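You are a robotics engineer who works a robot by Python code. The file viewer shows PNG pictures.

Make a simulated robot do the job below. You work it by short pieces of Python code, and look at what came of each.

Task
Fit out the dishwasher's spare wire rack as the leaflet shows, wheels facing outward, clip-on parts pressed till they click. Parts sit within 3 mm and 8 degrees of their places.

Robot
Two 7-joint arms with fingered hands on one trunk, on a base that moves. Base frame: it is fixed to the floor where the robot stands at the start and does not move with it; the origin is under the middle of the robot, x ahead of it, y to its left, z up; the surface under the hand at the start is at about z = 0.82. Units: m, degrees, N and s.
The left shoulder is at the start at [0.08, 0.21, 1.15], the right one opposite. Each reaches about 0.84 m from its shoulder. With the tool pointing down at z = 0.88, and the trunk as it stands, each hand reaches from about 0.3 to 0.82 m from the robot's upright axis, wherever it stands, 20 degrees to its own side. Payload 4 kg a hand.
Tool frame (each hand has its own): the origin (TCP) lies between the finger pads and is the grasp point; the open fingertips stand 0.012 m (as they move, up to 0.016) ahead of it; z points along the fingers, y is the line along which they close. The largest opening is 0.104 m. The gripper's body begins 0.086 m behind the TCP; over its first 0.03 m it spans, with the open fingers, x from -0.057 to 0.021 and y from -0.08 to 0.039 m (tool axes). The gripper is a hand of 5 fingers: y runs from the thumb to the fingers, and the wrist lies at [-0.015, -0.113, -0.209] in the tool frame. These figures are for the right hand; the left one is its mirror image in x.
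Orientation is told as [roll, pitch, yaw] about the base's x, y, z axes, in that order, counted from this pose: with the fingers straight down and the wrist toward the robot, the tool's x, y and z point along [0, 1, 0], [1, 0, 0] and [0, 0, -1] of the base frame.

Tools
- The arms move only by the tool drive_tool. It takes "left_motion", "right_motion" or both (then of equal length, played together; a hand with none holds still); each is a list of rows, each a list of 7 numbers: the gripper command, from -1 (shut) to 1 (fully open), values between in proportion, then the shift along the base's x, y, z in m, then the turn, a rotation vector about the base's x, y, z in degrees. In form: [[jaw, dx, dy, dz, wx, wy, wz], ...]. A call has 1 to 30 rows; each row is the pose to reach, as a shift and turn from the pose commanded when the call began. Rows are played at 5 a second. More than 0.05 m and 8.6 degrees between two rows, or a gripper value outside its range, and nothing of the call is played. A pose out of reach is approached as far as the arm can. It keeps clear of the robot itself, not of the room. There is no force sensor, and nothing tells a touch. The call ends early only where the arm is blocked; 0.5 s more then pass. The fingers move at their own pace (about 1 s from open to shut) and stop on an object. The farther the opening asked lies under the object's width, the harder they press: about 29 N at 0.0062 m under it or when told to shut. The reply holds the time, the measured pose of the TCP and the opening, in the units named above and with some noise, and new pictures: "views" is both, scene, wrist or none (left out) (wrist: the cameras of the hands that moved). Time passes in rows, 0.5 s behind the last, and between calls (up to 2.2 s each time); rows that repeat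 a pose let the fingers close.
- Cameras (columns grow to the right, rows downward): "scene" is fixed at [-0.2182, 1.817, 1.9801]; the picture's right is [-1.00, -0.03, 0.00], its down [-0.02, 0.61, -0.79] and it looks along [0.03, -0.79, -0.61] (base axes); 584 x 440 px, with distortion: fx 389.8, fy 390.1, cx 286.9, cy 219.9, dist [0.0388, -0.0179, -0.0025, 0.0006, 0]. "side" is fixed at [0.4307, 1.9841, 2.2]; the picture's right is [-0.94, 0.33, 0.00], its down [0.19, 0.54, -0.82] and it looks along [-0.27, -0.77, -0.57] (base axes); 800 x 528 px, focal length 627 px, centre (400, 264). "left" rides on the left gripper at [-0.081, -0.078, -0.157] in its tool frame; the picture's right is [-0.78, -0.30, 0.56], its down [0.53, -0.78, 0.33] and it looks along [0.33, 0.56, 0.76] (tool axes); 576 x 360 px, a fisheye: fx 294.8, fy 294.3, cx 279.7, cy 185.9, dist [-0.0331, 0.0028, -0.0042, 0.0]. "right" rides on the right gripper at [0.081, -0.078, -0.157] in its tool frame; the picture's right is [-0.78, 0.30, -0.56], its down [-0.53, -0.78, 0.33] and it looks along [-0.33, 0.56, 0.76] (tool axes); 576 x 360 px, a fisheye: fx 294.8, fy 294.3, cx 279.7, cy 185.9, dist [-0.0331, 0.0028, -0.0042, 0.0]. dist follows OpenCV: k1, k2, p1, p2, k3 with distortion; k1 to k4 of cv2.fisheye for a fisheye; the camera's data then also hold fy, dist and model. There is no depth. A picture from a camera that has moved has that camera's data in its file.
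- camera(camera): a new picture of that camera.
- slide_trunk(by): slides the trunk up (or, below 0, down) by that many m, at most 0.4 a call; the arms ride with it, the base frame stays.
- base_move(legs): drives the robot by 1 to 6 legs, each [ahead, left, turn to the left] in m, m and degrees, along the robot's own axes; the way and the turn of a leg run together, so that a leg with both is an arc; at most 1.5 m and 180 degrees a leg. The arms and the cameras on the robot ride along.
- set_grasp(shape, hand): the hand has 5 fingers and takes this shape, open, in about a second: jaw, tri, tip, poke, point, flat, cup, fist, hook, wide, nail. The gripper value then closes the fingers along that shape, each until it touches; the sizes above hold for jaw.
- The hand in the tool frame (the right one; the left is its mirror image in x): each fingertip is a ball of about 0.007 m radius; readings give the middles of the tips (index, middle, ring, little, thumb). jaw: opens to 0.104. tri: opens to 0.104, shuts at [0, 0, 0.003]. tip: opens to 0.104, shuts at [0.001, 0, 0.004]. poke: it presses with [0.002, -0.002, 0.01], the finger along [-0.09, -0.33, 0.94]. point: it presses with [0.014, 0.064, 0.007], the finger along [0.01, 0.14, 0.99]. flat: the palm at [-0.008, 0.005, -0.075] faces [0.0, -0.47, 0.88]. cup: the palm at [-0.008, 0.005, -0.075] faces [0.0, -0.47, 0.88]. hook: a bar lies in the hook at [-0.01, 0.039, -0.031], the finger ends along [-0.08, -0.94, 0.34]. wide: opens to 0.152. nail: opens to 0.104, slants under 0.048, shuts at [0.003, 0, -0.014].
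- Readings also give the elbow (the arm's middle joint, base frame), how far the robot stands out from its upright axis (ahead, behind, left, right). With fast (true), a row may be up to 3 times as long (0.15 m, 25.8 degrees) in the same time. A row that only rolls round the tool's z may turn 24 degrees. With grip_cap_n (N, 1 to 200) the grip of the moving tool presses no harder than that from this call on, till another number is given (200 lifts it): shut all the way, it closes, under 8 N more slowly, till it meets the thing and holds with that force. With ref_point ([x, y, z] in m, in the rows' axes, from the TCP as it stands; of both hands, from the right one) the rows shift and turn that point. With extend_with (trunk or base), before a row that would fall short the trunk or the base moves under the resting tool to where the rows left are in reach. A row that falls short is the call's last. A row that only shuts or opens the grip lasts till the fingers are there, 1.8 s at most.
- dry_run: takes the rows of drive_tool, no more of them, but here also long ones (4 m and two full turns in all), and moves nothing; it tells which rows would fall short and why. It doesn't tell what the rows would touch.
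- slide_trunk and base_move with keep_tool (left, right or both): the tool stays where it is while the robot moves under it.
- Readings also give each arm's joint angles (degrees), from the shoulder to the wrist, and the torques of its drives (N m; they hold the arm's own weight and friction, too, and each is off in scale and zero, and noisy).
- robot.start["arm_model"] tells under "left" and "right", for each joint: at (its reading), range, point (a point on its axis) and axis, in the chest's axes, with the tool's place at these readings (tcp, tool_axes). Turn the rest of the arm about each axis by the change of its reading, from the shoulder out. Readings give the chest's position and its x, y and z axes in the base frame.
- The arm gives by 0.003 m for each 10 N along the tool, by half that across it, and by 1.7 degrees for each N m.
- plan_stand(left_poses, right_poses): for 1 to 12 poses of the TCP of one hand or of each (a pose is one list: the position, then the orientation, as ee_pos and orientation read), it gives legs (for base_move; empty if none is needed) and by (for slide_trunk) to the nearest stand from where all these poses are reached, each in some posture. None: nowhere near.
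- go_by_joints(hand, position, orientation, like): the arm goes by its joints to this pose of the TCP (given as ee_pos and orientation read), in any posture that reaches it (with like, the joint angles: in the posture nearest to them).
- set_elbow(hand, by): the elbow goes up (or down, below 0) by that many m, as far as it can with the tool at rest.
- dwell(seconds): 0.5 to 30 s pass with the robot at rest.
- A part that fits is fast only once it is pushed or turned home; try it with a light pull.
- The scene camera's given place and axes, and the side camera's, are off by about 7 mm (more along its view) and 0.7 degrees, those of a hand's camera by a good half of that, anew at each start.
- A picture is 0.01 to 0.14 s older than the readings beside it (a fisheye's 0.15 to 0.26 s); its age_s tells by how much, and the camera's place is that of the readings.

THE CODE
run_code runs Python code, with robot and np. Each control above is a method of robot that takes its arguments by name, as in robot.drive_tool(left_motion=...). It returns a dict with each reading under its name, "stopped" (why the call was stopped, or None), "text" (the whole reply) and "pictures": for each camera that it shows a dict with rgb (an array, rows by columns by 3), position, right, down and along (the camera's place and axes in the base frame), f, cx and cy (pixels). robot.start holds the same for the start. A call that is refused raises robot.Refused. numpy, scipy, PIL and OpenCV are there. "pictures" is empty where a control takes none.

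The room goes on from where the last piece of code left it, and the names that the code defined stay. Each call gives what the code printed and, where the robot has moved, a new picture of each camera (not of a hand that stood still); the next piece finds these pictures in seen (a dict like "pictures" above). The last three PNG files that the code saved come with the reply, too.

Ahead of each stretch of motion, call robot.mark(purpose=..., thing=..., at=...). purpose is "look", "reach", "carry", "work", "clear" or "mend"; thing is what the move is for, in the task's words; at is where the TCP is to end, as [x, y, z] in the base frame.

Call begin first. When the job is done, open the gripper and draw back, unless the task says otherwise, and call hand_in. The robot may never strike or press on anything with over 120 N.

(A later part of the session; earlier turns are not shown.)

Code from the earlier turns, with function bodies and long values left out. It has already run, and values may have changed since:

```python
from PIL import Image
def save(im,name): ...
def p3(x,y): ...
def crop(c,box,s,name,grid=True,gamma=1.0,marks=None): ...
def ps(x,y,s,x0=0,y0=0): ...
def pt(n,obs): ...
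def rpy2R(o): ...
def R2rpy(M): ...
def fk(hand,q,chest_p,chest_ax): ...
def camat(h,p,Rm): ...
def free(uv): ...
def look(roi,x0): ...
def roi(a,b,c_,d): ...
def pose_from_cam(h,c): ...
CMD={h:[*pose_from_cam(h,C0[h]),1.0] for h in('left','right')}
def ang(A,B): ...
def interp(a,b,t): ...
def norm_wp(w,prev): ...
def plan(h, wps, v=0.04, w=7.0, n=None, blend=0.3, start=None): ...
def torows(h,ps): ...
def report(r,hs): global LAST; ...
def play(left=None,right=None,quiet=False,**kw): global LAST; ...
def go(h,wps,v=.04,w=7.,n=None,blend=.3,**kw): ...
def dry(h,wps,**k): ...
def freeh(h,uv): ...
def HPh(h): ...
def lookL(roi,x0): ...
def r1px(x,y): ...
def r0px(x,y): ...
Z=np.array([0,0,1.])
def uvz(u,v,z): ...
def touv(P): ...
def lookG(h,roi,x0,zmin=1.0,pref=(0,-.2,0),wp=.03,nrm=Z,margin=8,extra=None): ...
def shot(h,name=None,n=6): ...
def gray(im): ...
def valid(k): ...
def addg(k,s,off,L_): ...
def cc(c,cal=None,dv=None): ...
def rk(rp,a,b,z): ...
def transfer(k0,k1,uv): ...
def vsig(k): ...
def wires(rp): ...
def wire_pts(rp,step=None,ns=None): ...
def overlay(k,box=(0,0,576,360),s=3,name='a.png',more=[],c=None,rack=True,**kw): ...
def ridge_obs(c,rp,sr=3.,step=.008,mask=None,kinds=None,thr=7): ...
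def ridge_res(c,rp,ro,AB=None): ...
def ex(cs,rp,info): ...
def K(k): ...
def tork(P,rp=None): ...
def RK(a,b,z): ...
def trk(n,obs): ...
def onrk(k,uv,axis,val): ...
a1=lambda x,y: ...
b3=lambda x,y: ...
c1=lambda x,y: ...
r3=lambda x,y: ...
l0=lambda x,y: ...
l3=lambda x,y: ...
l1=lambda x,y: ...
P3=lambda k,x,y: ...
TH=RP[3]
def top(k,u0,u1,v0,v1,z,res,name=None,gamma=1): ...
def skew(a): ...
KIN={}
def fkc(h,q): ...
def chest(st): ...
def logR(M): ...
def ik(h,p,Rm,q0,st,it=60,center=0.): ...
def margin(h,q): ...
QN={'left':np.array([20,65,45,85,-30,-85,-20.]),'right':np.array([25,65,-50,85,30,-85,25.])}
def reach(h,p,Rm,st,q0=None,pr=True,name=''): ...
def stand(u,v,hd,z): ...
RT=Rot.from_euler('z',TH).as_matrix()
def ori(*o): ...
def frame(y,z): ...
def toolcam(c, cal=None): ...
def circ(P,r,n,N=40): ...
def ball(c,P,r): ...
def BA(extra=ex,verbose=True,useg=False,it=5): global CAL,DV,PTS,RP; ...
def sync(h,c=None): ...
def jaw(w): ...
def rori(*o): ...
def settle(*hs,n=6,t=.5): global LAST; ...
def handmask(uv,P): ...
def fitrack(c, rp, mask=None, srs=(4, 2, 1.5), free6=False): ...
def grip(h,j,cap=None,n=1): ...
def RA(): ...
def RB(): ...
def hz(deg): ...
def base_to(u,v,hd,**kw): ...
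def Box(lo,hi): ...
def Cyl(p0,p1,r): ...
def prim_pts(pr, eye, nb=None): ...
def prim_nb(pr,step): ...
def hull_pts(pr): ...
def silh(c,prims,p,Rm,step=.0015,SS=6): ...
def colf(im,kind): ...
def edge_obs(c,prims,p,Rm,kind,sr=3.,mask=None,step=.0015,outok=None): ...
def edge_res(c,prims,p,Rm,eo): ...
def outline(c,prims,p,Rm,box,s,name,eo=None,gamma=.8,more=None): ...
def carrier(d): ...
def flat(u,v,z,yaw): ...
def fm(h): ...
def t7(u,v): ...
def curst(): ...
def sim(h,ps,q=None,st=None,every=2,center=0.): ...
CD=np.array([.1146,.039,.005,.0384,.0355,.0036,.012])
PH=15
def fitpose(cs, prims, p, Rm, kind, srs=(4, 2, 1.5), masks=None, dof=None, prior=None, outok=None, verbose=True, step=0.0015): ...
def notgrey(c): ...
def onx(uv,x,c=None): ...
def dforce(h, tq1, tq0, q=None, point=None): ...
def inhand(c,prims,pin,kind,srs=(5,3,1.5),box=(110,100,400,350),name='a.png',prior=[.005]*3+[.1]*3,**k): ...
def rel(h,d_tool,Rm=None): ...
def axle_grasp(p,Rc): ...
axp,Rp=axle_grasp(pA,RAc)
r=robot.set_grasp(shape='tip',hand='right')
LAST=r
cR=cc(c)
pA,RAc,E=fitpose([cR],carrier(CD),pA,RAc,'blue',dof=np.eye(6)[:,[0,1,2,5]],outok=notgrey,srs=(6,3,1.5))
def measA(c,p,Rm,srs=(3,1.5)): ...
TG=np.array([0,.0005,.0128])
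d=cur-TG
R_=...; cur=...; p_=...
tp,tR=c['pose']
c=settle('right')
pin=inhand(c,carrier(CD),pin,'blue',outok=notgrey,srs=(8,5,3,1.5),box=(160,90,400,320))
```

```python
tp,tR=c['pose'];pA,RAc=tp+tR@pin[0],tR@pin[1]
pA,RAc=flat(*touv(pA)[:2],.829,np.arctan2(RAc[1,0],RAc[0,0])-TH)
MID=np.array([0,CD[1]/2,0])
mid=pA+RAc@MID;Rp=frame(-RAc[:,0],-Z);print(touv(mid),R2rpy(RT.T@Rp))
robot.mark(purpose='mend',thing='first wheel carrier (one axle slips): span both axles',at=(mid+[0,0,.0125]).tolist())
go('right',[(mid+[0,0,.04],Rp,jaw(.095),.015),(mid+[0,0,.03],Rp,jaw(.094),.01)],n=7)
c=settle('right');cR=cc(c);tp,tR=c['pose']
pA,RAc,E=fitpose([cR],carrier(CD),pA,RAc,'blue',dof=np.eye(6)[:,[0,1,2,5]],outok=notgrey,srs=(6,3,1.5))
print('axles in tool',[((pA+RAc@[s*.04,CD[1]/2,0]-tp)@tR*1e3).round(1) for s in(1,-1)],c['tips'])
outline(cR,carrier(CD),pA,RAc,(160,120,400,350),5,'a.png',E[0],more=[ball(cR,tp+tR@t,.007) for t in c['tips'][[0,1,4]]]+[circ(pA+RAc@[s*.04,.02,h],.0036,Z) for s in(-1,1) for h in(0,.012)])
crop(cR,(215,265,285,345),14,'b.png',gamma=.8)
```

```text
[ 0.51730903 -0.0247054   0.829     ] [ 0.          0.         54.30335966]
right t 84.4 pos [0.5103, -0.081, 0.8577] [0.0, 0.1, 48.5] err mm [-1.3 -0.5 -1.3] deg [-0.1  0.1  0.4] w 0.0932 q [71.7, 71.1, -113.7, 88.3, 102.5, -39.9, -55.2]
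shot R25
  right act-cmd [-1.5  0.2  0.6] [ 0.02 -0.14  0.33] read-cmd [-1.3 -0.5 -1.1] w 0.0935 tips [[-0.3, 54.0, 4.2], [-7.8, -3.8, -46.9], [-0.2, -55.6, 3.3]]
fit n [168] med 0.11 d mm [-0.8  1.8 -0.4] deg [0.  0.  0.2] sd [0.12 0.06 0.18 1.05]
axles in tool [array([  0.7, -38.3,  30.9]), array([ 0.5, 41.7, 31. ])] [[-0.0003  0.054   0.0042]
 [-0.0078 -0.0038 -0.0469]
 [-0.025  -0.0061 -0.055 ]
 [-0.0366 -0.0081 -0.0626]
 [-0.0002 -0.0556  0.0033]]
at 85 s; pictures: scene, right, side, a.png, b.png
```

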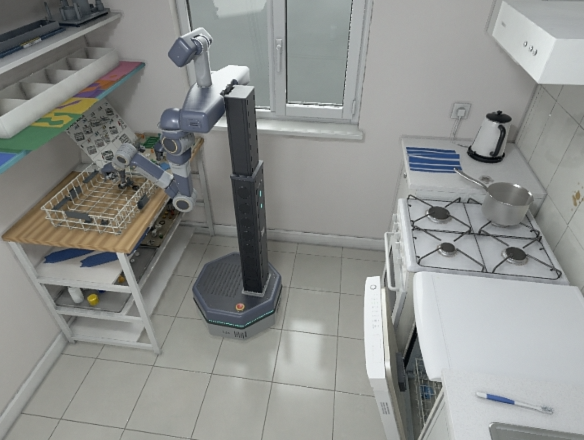

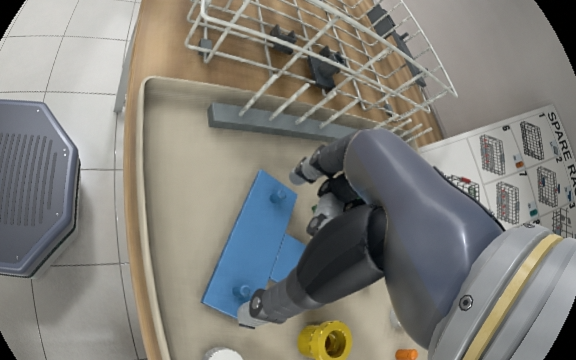

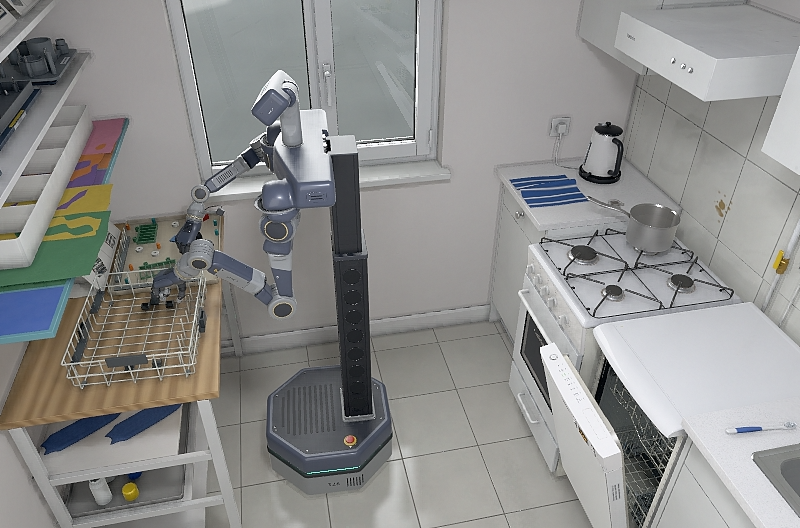

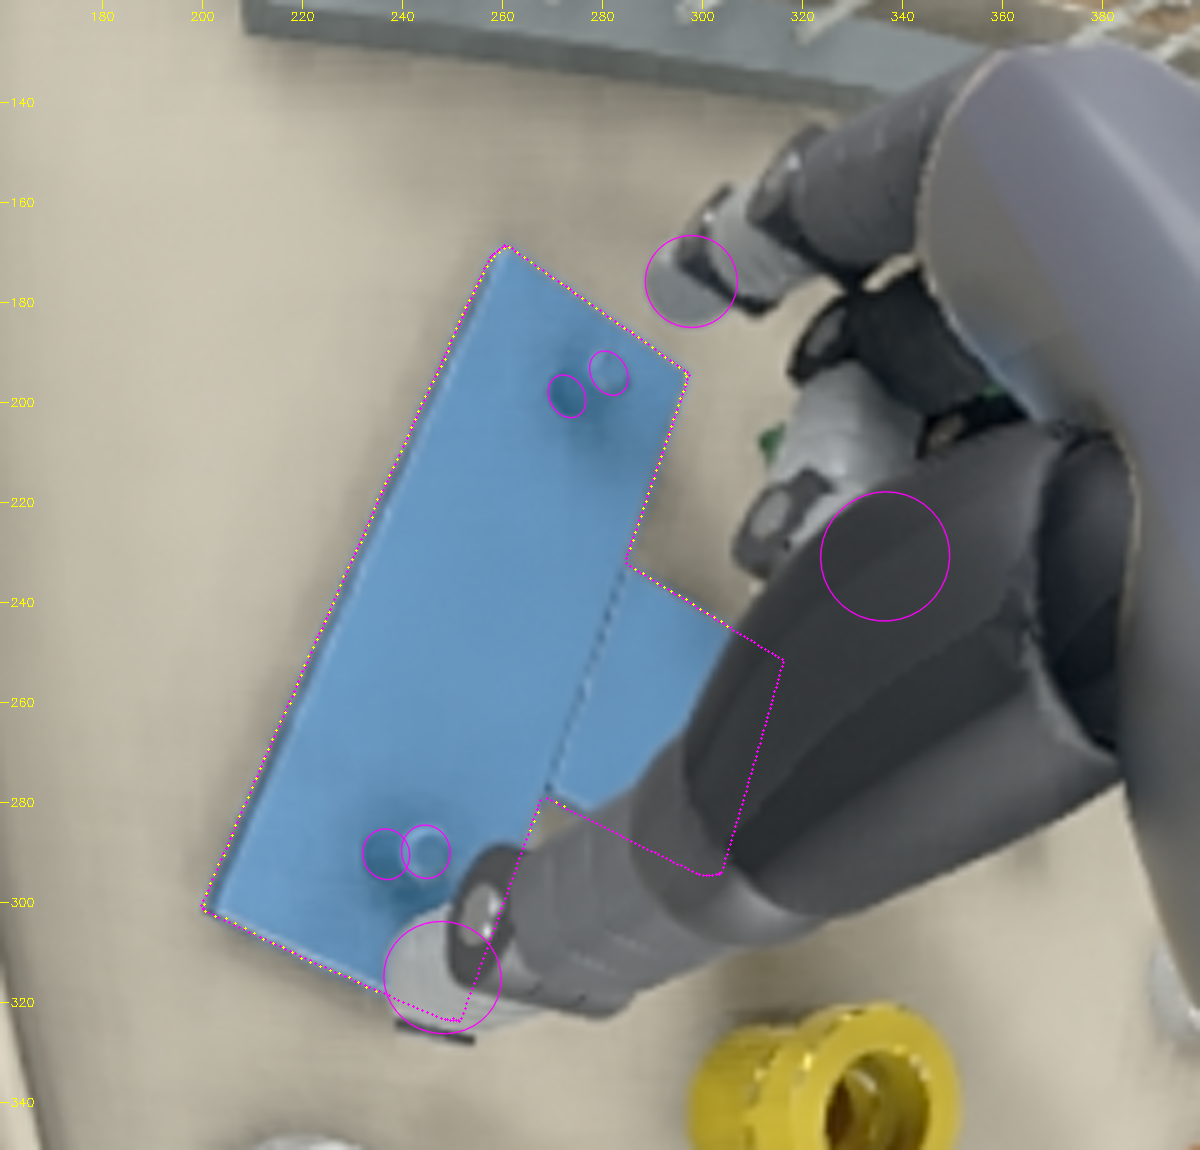

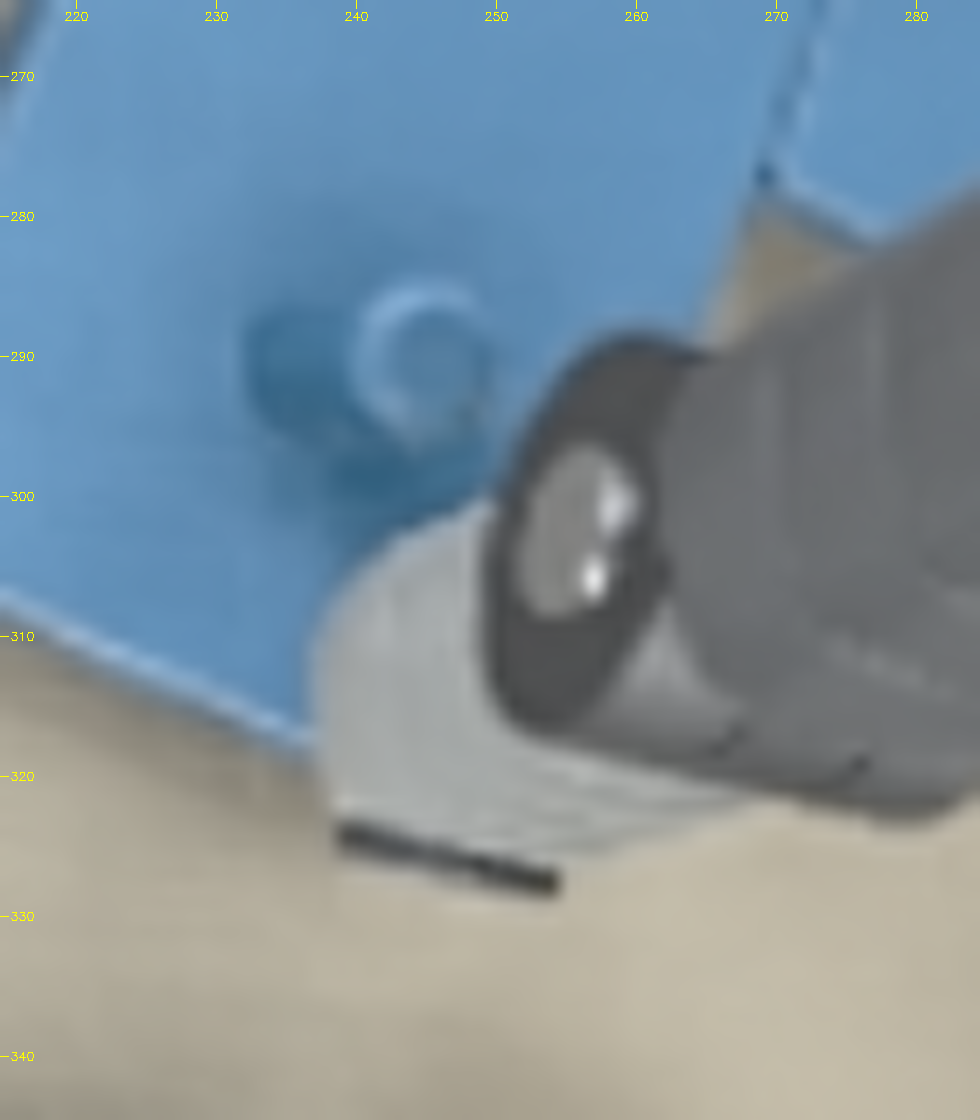

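```python
def measM(c,p,Rm,srs=(3,1.5)):
    cR=cc(c);tp,tR=c['pose'];p,Rm,E=fitpose([cR],carrier(CD),p,Rm,'blue',dof=np.eye(6)[:,[0,1,2,5]],outok=notgrey,srs=srs,prior=[.003,.003,.001,.02])
    cur=(p+Rm@MID-tp)@tR;print('mid in tool',(cur*1e3).round(1),'e1',(tR.T@Rm[:,0]).round(3));return p,Rm,cur
cur=(pA+RAc@MID-tp)@tR;TG=np.array([0,-.0005,.0113]);d=cur-TG
go('right',[(rel('right',[d[0],d[1],.004]),None,jaw(.094),.006),(rel('right',d),None,None,.005)],quiet=True)
c=settle('right');p_,R_,cur=measM(c,pA,RAc);cR=cc(c);tp,tR=c['pose']
outline(cR,carrier(CD),p_,R_,(200,140,340,340),6,'a.png',more=[ball(cR,tp+tR@t,.007) for t in c['tips'][[0,4]]]+[circ(p_+R_@[s*.04,.02,h],.0036,Z) for s in(-1,1) for h in(0,.012)])
```

```text
shot R26
  right act-cmd [-1.9 -1.3  0.4] [ 0.04 -0.14  0.36] read-cmd [-1.  -1.  -0.1] w 0.0935 tips [[-0.3, 54.0, 4.2], [-7.8, -3.8, -46.9], [-0.2, -55.6, 3.3]]
fit n [133] med 0.11 d mm [ 0.1 -1.4 -0.1] deg [0.  0.  0.1] sd [0.13 0.07 0.2  0.94]
mid in tool [-0.4 -0.1 11.2] e1 [ 0.001 -1.    -0.002]
at 87 s; pictures: scene, right, side, a.png
```

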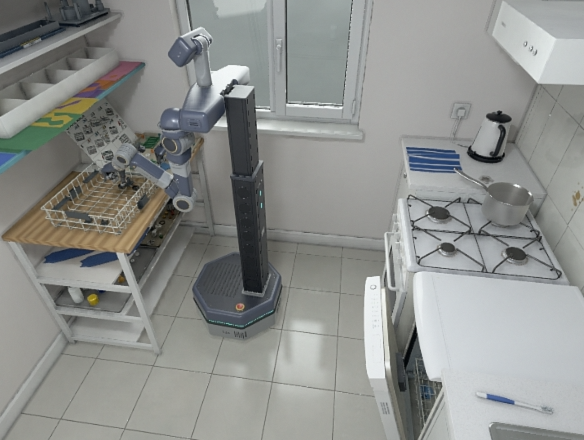

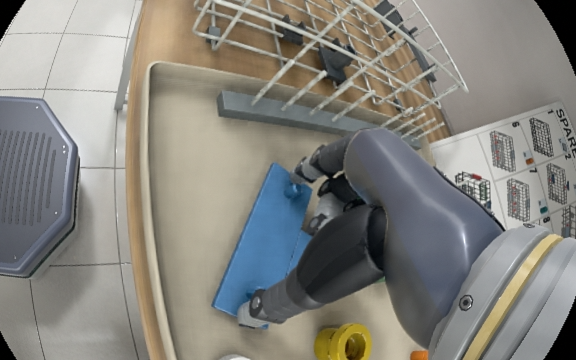

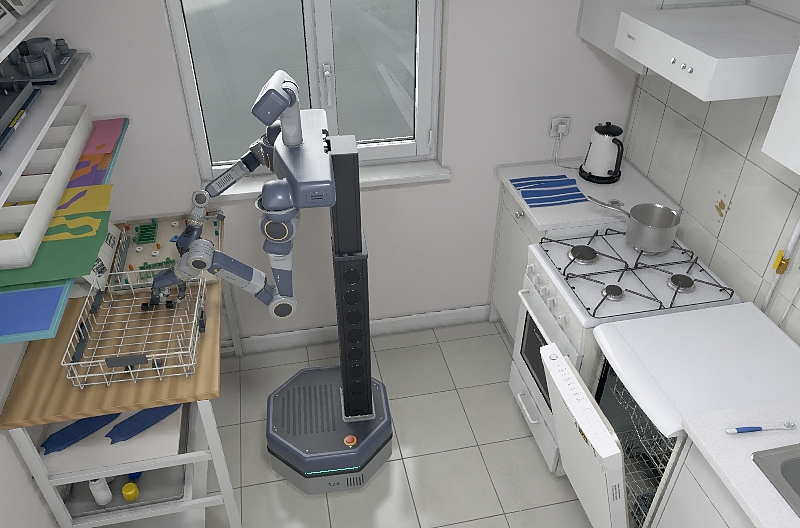

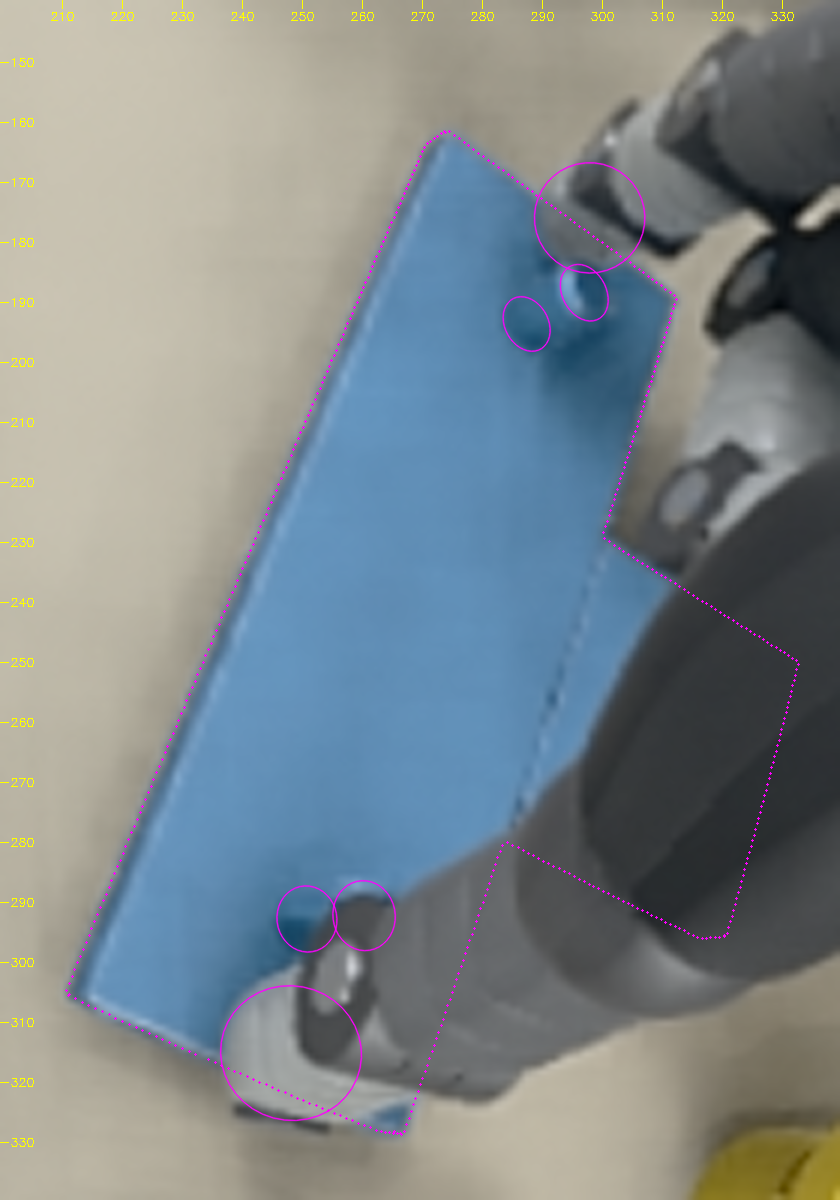

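```python
for cam in ['scene','right','left']:
    r=robot.camera(camera=cam)
    pic=r['pictures'][cam]
    im=Image.fromarray(pic['rgb']).resize((pic['rgb'].shape[1]*2,pic['rgb'].shape[0]*2),Image.LANCZOS); im.save(cam+'_.png')
print(r['text'])
```

```text
taken
at 87 s; pictures: scene_.png, right_.png, left_.png
```

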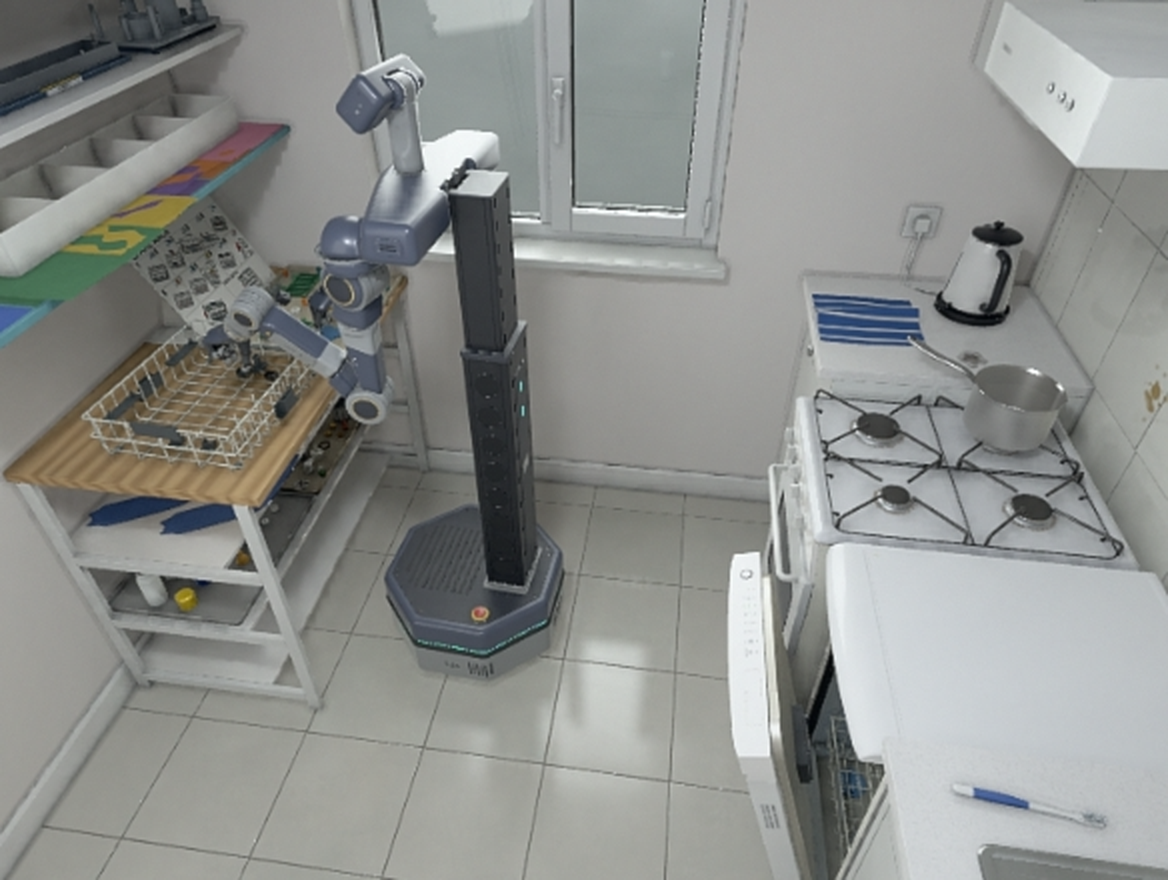

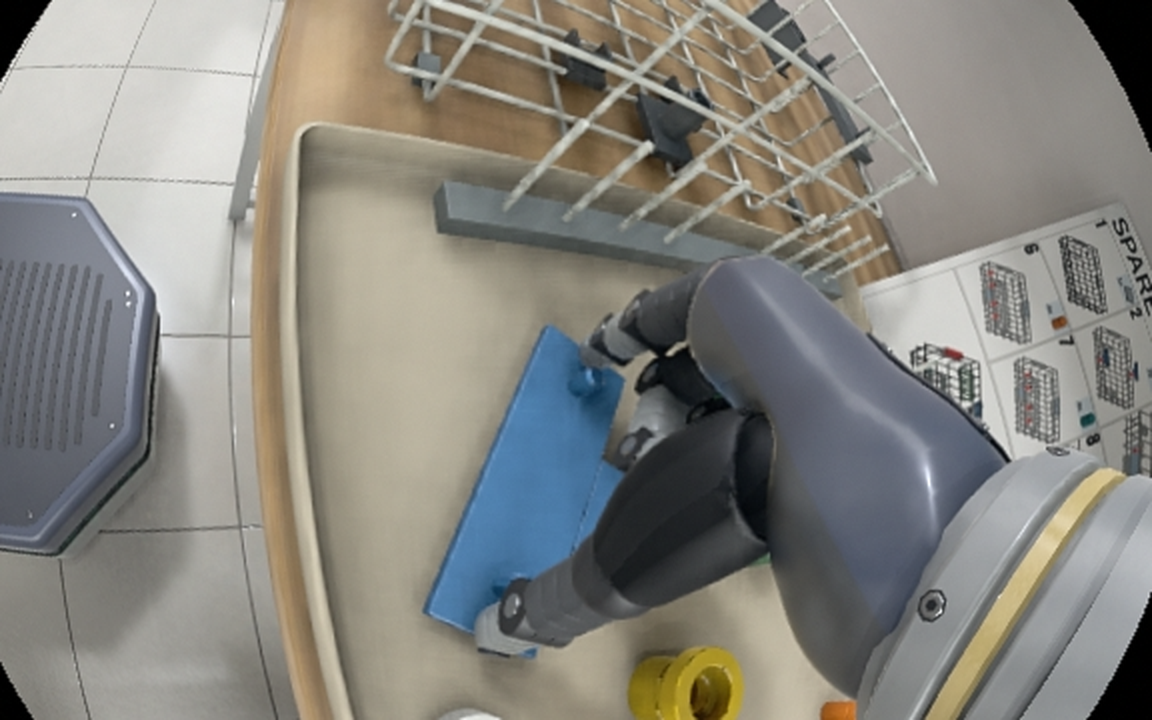

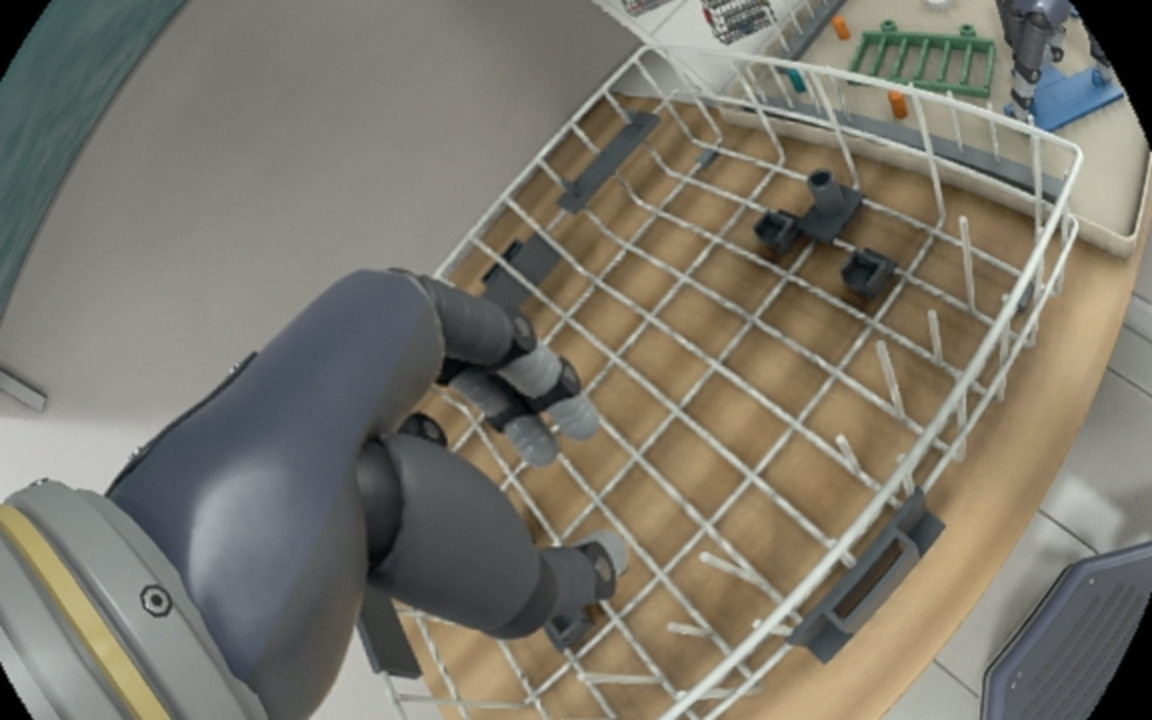

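```python
robot.mark(purpose='reach',thing='first wheel carrier',at=CMD['right'][0].tolist())
grip('right',-1,6)
c=settle('right')
pin=((p_-c['pose'][0])@c['pose'][1],c['pose'][1].T@R_)
pi_,Ri_=inhand(c,carrier(CD),pin,'blue',outok=notgrey,srs=(3,1.5))
print((pi_+Ri_@MID)*1e3,Ri_.round(3))
```

```text
right t 87.5 pos [0.5116, -0.0804, 0.8397] [-0.1, 0.1, 48.5] err mm [-1.  -2.   0.4] deg [-0.1 -0.   0.4] w 0.0881 q [70.9, 68.7, -115.0, 85.7, 102.3, -38.5, -57.2]
shot R27
  right act-cmd [-0.2 -1.1  0.8] [ 0.08 -0.23  0.23] read-cmd [-2.7 -2.1  0.2] w 0.0853 tips [[1.0, 47.8, 4.0], [-8.2, -4.5, -52.0], [0.3, -50.0, 2.8]]
fit n [141] med 0.09 d mm [-1.1  0.4  0.2] deg [0.6 0.1 0.7] sd [0.17 0.1  0.54 6.76 6.79 2.77]
[-0.33133944 -1.14687102 11.77486446] [[ 0.01  -1.    -0.003]
 [-1.    -0.01   0.014]
 [-0.014  0.003 -1.   ]]
at 88 s; pictures: scene, right, side, a.png
```

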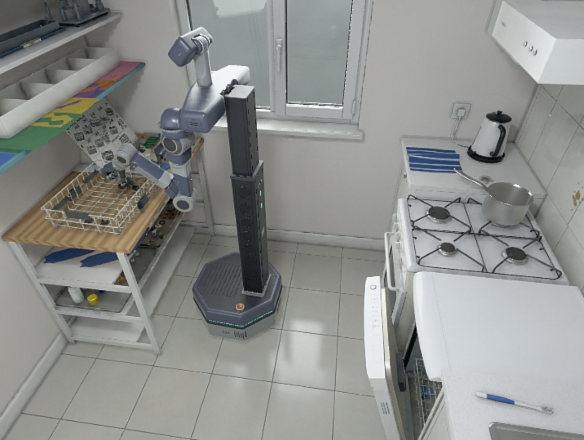

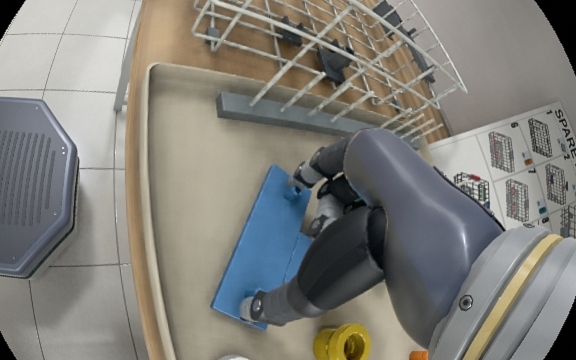

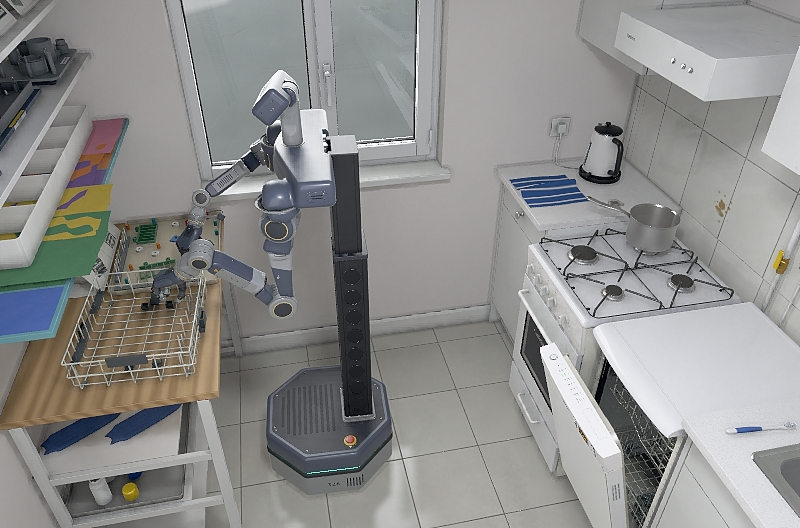

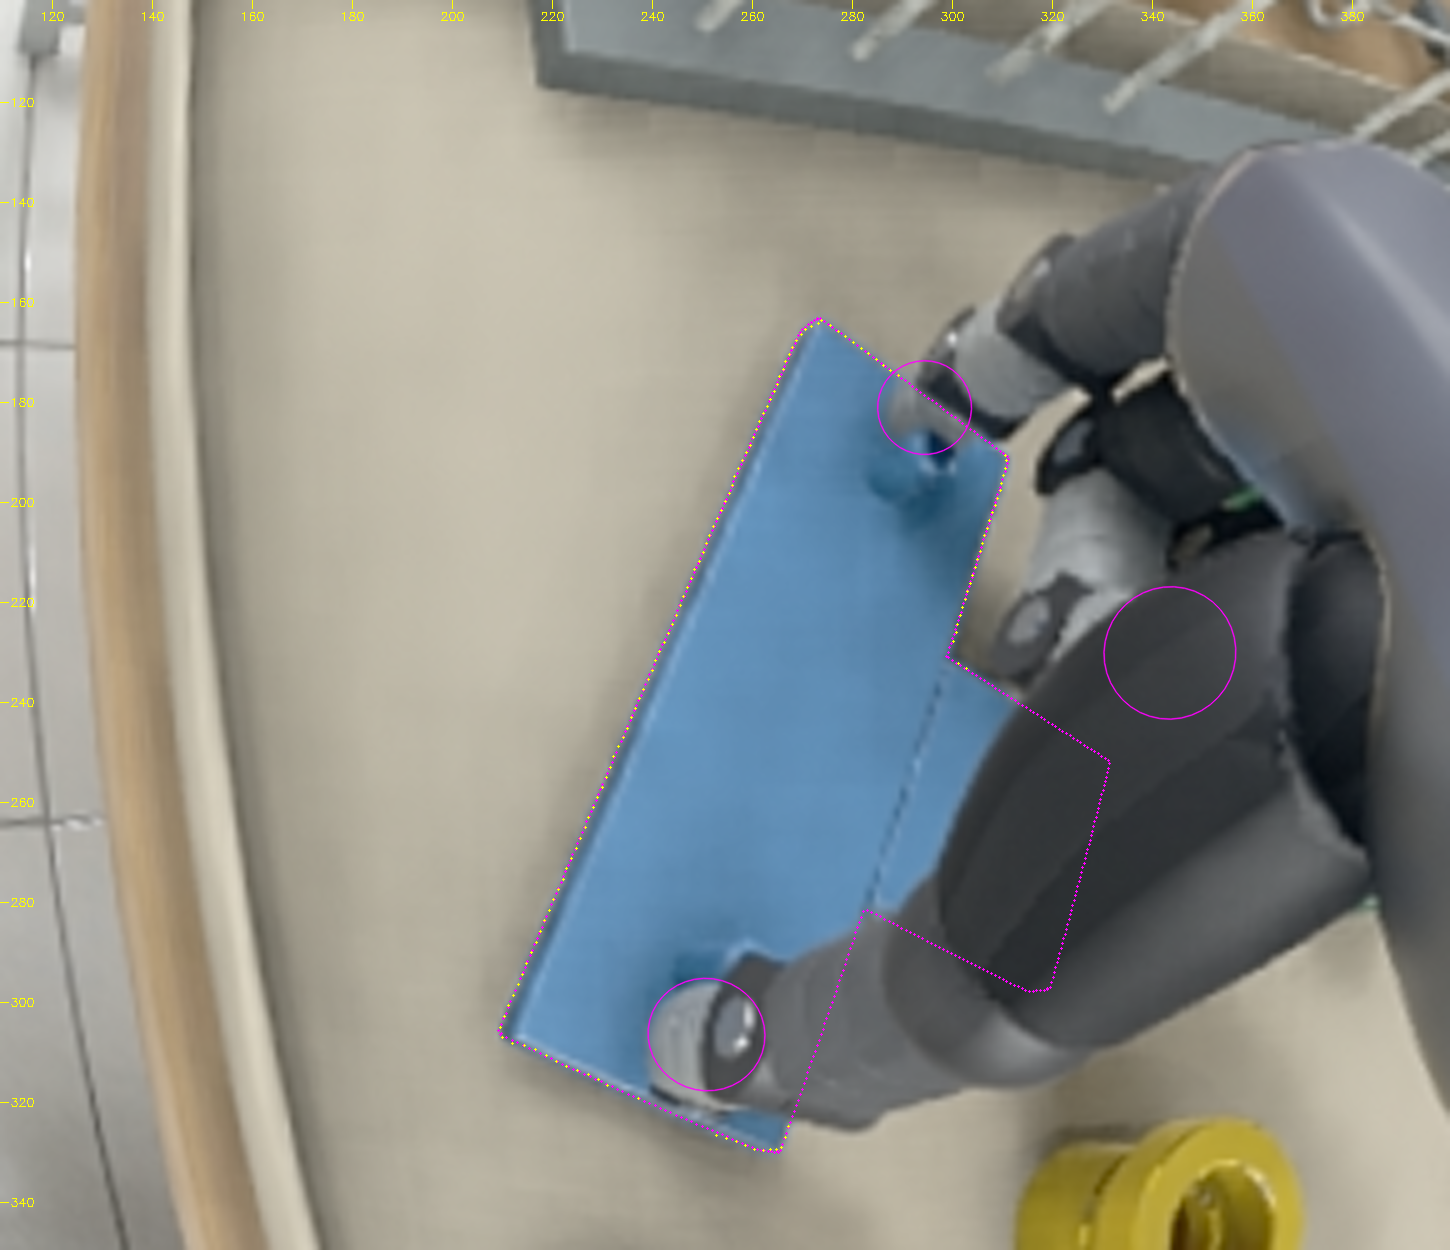

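```python
p=CMD['right'][0]+Z*.04
robot.mark(purpose='carry',thing='first wheel carrier',at=p.tolist())
go('right',[(p,None,-1)],v=.012)
c=settle('right')
pi_,Ri_=inhand(c,carrier(CD),(pi_,Ri_),'blue',outok=notgrey,srs=(6,3,1.5))
print((pi_+Ri_@MID)*1e3,Ri_.round(3))
```

```text
right t 89.4 pos [0.5128, -0.0805, 0.8784] [0.0, 0.0, 48.5] err mm [ 0.2 -2.1 -0.9] deg [0.  0.  0.4] w 0.0842 q [71.3, 73.6, -112.9, 90.2, 103.4, -40.3, -53.0]
shot R28
  right act-cmd [ 1.5 -0.3 -0.3] [-0.01 -0.12  0.28] read-cmd [ 1.  -1.9 -1.3] w 0.0842 tips [[0.4, 49.1, 3.8], [-8.5, -2.3, -58.8], [-0.6, -48.8, 3.0]]
fit n [133] med 0.09 d mm [0.1 2.3 1.2] deg [-0.8  0.2 -0. ] sd [0.17 0.12 0.51 6.45 6.92 2.61]
[-0.27585046  1.17892593 13.00101155] [[ 0.01  -1.    -0.006]
 [-1.    -0.01   0.   ]
 [-0.     0.006 -1.   ]]
at 90 s; pictures: scene, right, side, a.png
```

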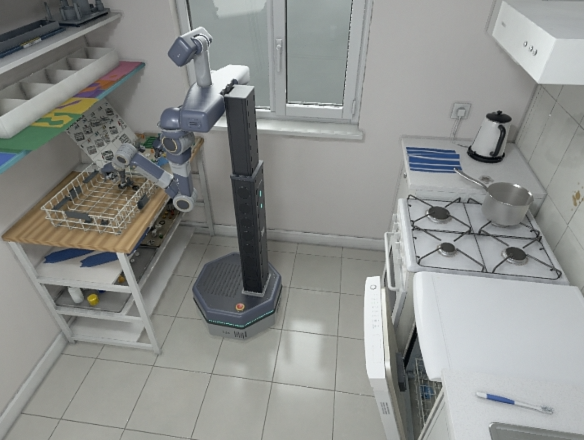

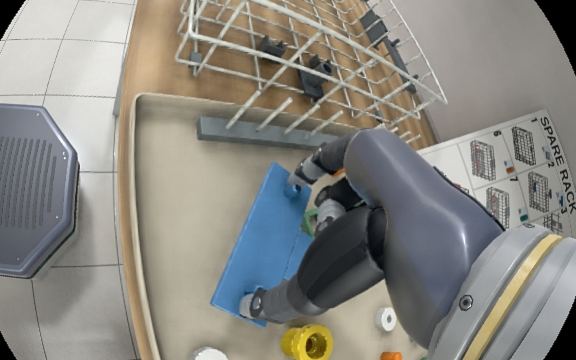

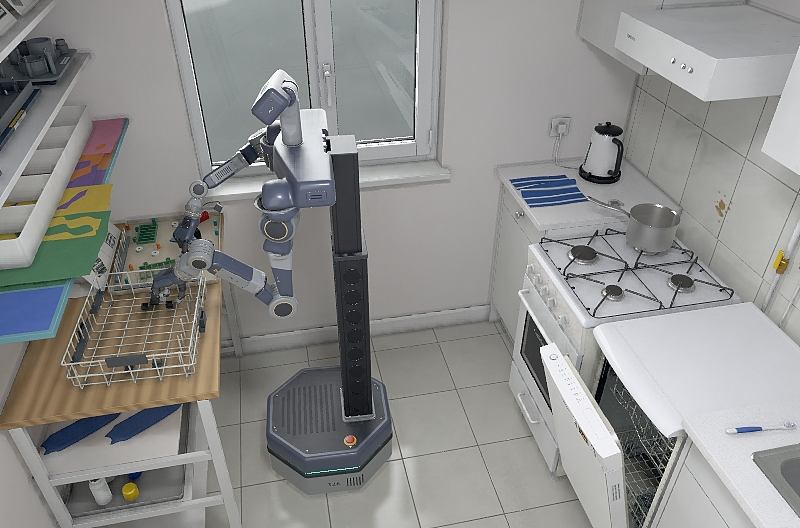

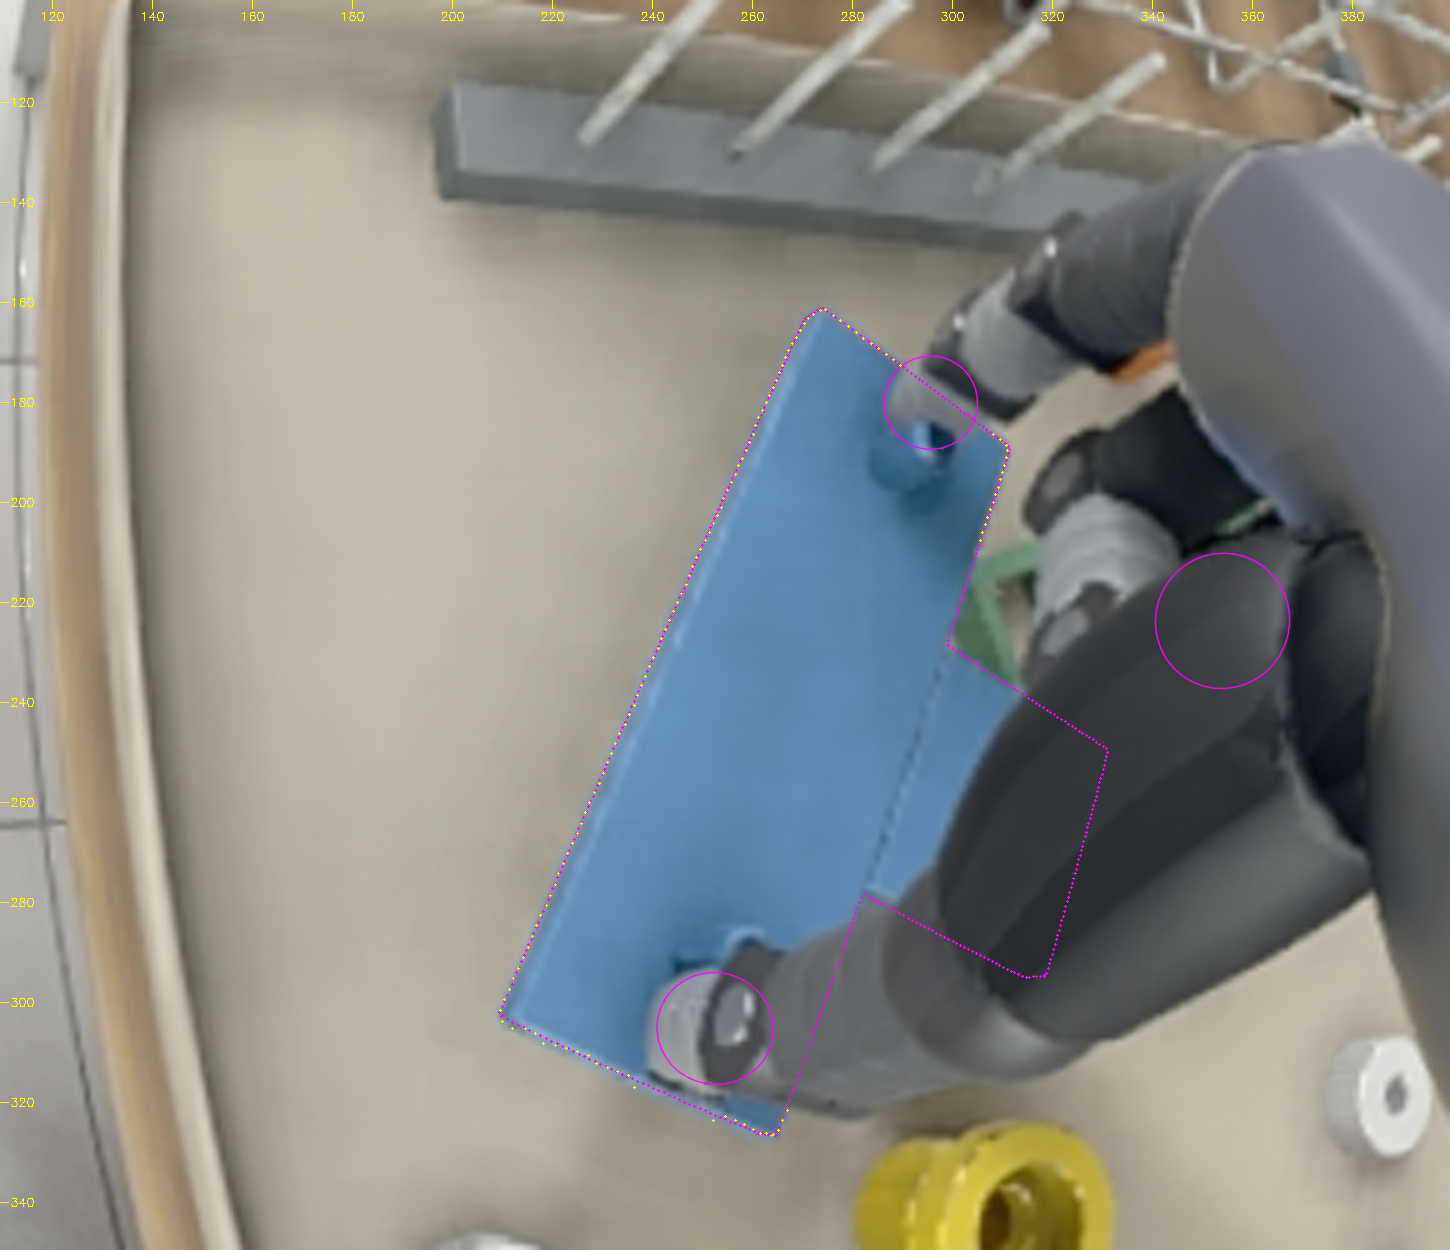

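```python
print(QN, np.degrees(KIN['right']['rg']).round(0), np.degrees(KIN['left']['rg']).round(0), 'PH' in globals() and PH)
qR=np.array(LAST['right_joint angles']);qL=np.array(LAST['left_joint angles']);print(qR,qL)
pD=RK(-.188-.013,0,.081+.02)
rng=np.random.default_rng(0)
def best(h,p,Rm,st,n=10):
    out=[]
    rg=np.degrees(KIN[h]['rg'])
    for i in range(n):
        q0=np.array(LAST[h+'_joint angles']) if i==0 else rg.mean(1)+(rg[:,1]-rg[:,0])/2*rng.uniform(-.7,.7,7)
        q,e,P=ik(h,p,Rm,q0,st,100,.3)
        if e<.001: out.append((margin(h,q),q,P))
    out.sort(key=lambda x:-x[0]);return out
for st_ in [(0.093,.262,-4.8,1.27),(0.0,.262,-4.8,1.27),(-.1,.4,0,1.27),(-.1,.6,0,1.2),(0,.6,-30,1.2),(0.0,.7,-40,1.2),(-.1,.7,-20,1.2)]:
    o=best('right',pD,hz(-90),stand(*st_))
    print(st_,[(round(m),q.round(0).tolist(),touv(P[3]).round(2).tolist()) for m,q,P in o[:2]])
```

```text
{'left': array([ 20.,  65.,  45.,  85., -30., -85., -20.]), 'right': array([ 25.,  65., -50.,  85.,  30., -85.,  25.])} [[-107.  107.]
 [ -66.  124.]
 [-147.  147.]
 [   2.  147.]
 [-164.  164.]
 [-115.  115.]
 [-172.  172.]] [[-107.  107.]
 [ -66.  124.]
 [-147.  147.]
 [   2.  147.]
 [-164.  164.]
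 [-115.  115.]
 [-172.  172.]] 15
[  71.1   73.6 -112.8   90.   103.4  -40.3  -53. ] [-11.2   9.2  19.3 124.4  17.2 -92.3 -21.7]
(0.093, 0.262, -4.8, 1.27) [(15, [81.0, -51.0, -86.0, 27.0, 24.0, 99.0, 36.0], [0.12, 0.28, 1.08]), (15, [81.0, -51.0, -86.0, 27.0, 24.0, 99.0, 36.0], [0.12, 0.28, 1.08])]
(0.0, 0.262, -4.8, 1.27) [(4, [-75.0, 53.0, 79.0, 6.0, 23.0, 100.0, 36.0], [0.13, 0.28, 1.09]), (4, [-75.0, 53.0, 78.0, 6.0, 24.0, 100.0, 36.0], [0.13, 0.28, 1.09])]
(-0.1, 0.4, 0, 1.27) [(33, [-74.0, 35.0, 65.0, 45.0, 47.0, 72.0, 25.0], [0.01, 0.36, 1.02]), (31, [-55.0, 27.0, 17.0, 45.0, 80.0, 84.0, 19.0], [0.04, 0.29, 0.99])]
(-0.1, 0.6, 0, 1.2) [(54, [9.0, 3.0, -30.0, 86.0, 91.0, 61.0, 1.0], [-0.02, 0.38, 0.9]), (26, [-81.0, 46.0, 113.0, 86.0, -0.0, 25.0, 49.0], [-0.0, 0.61, 1.0])]
(0, 0.6, -30, 1.2) [(51, [-17.0, 7.0, -37.0, 83.0, 94.0, 64.0, 1.0], [-0.02, 0.36, 0.9]), (39, [66.0, -27.0, -88.0, 83.0, 54.0, 37.0, 11.0], [-0.04, 0.52, 0.93])]
(0.0, 0.7, -40, 1.2) [(68, [-30.0, 10.0, -11.0, 79.0, 91.0, 41.0, 2.0], [-0.04, 0.48, 0.9]), (62, [-45.0, 10.0, 7.0, 79.0, 87.0, 39.0, 2.0], [-0.04, 0.5, 0.9])]
(-0.1, 0.7, -20, 1.2) [(65, [8.0, 17.0, -39.0, 74.0, 98.0, 50.0, 3.0], [-0.04, 0.43, 0.91]), (62, [14.0, 19.0, -48.0, 74.0, 101.0, 53.0, 4.0], [-0.03, 0.42, 0.91])]
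at 90 s; pictures: none, as the robot has not moved
```

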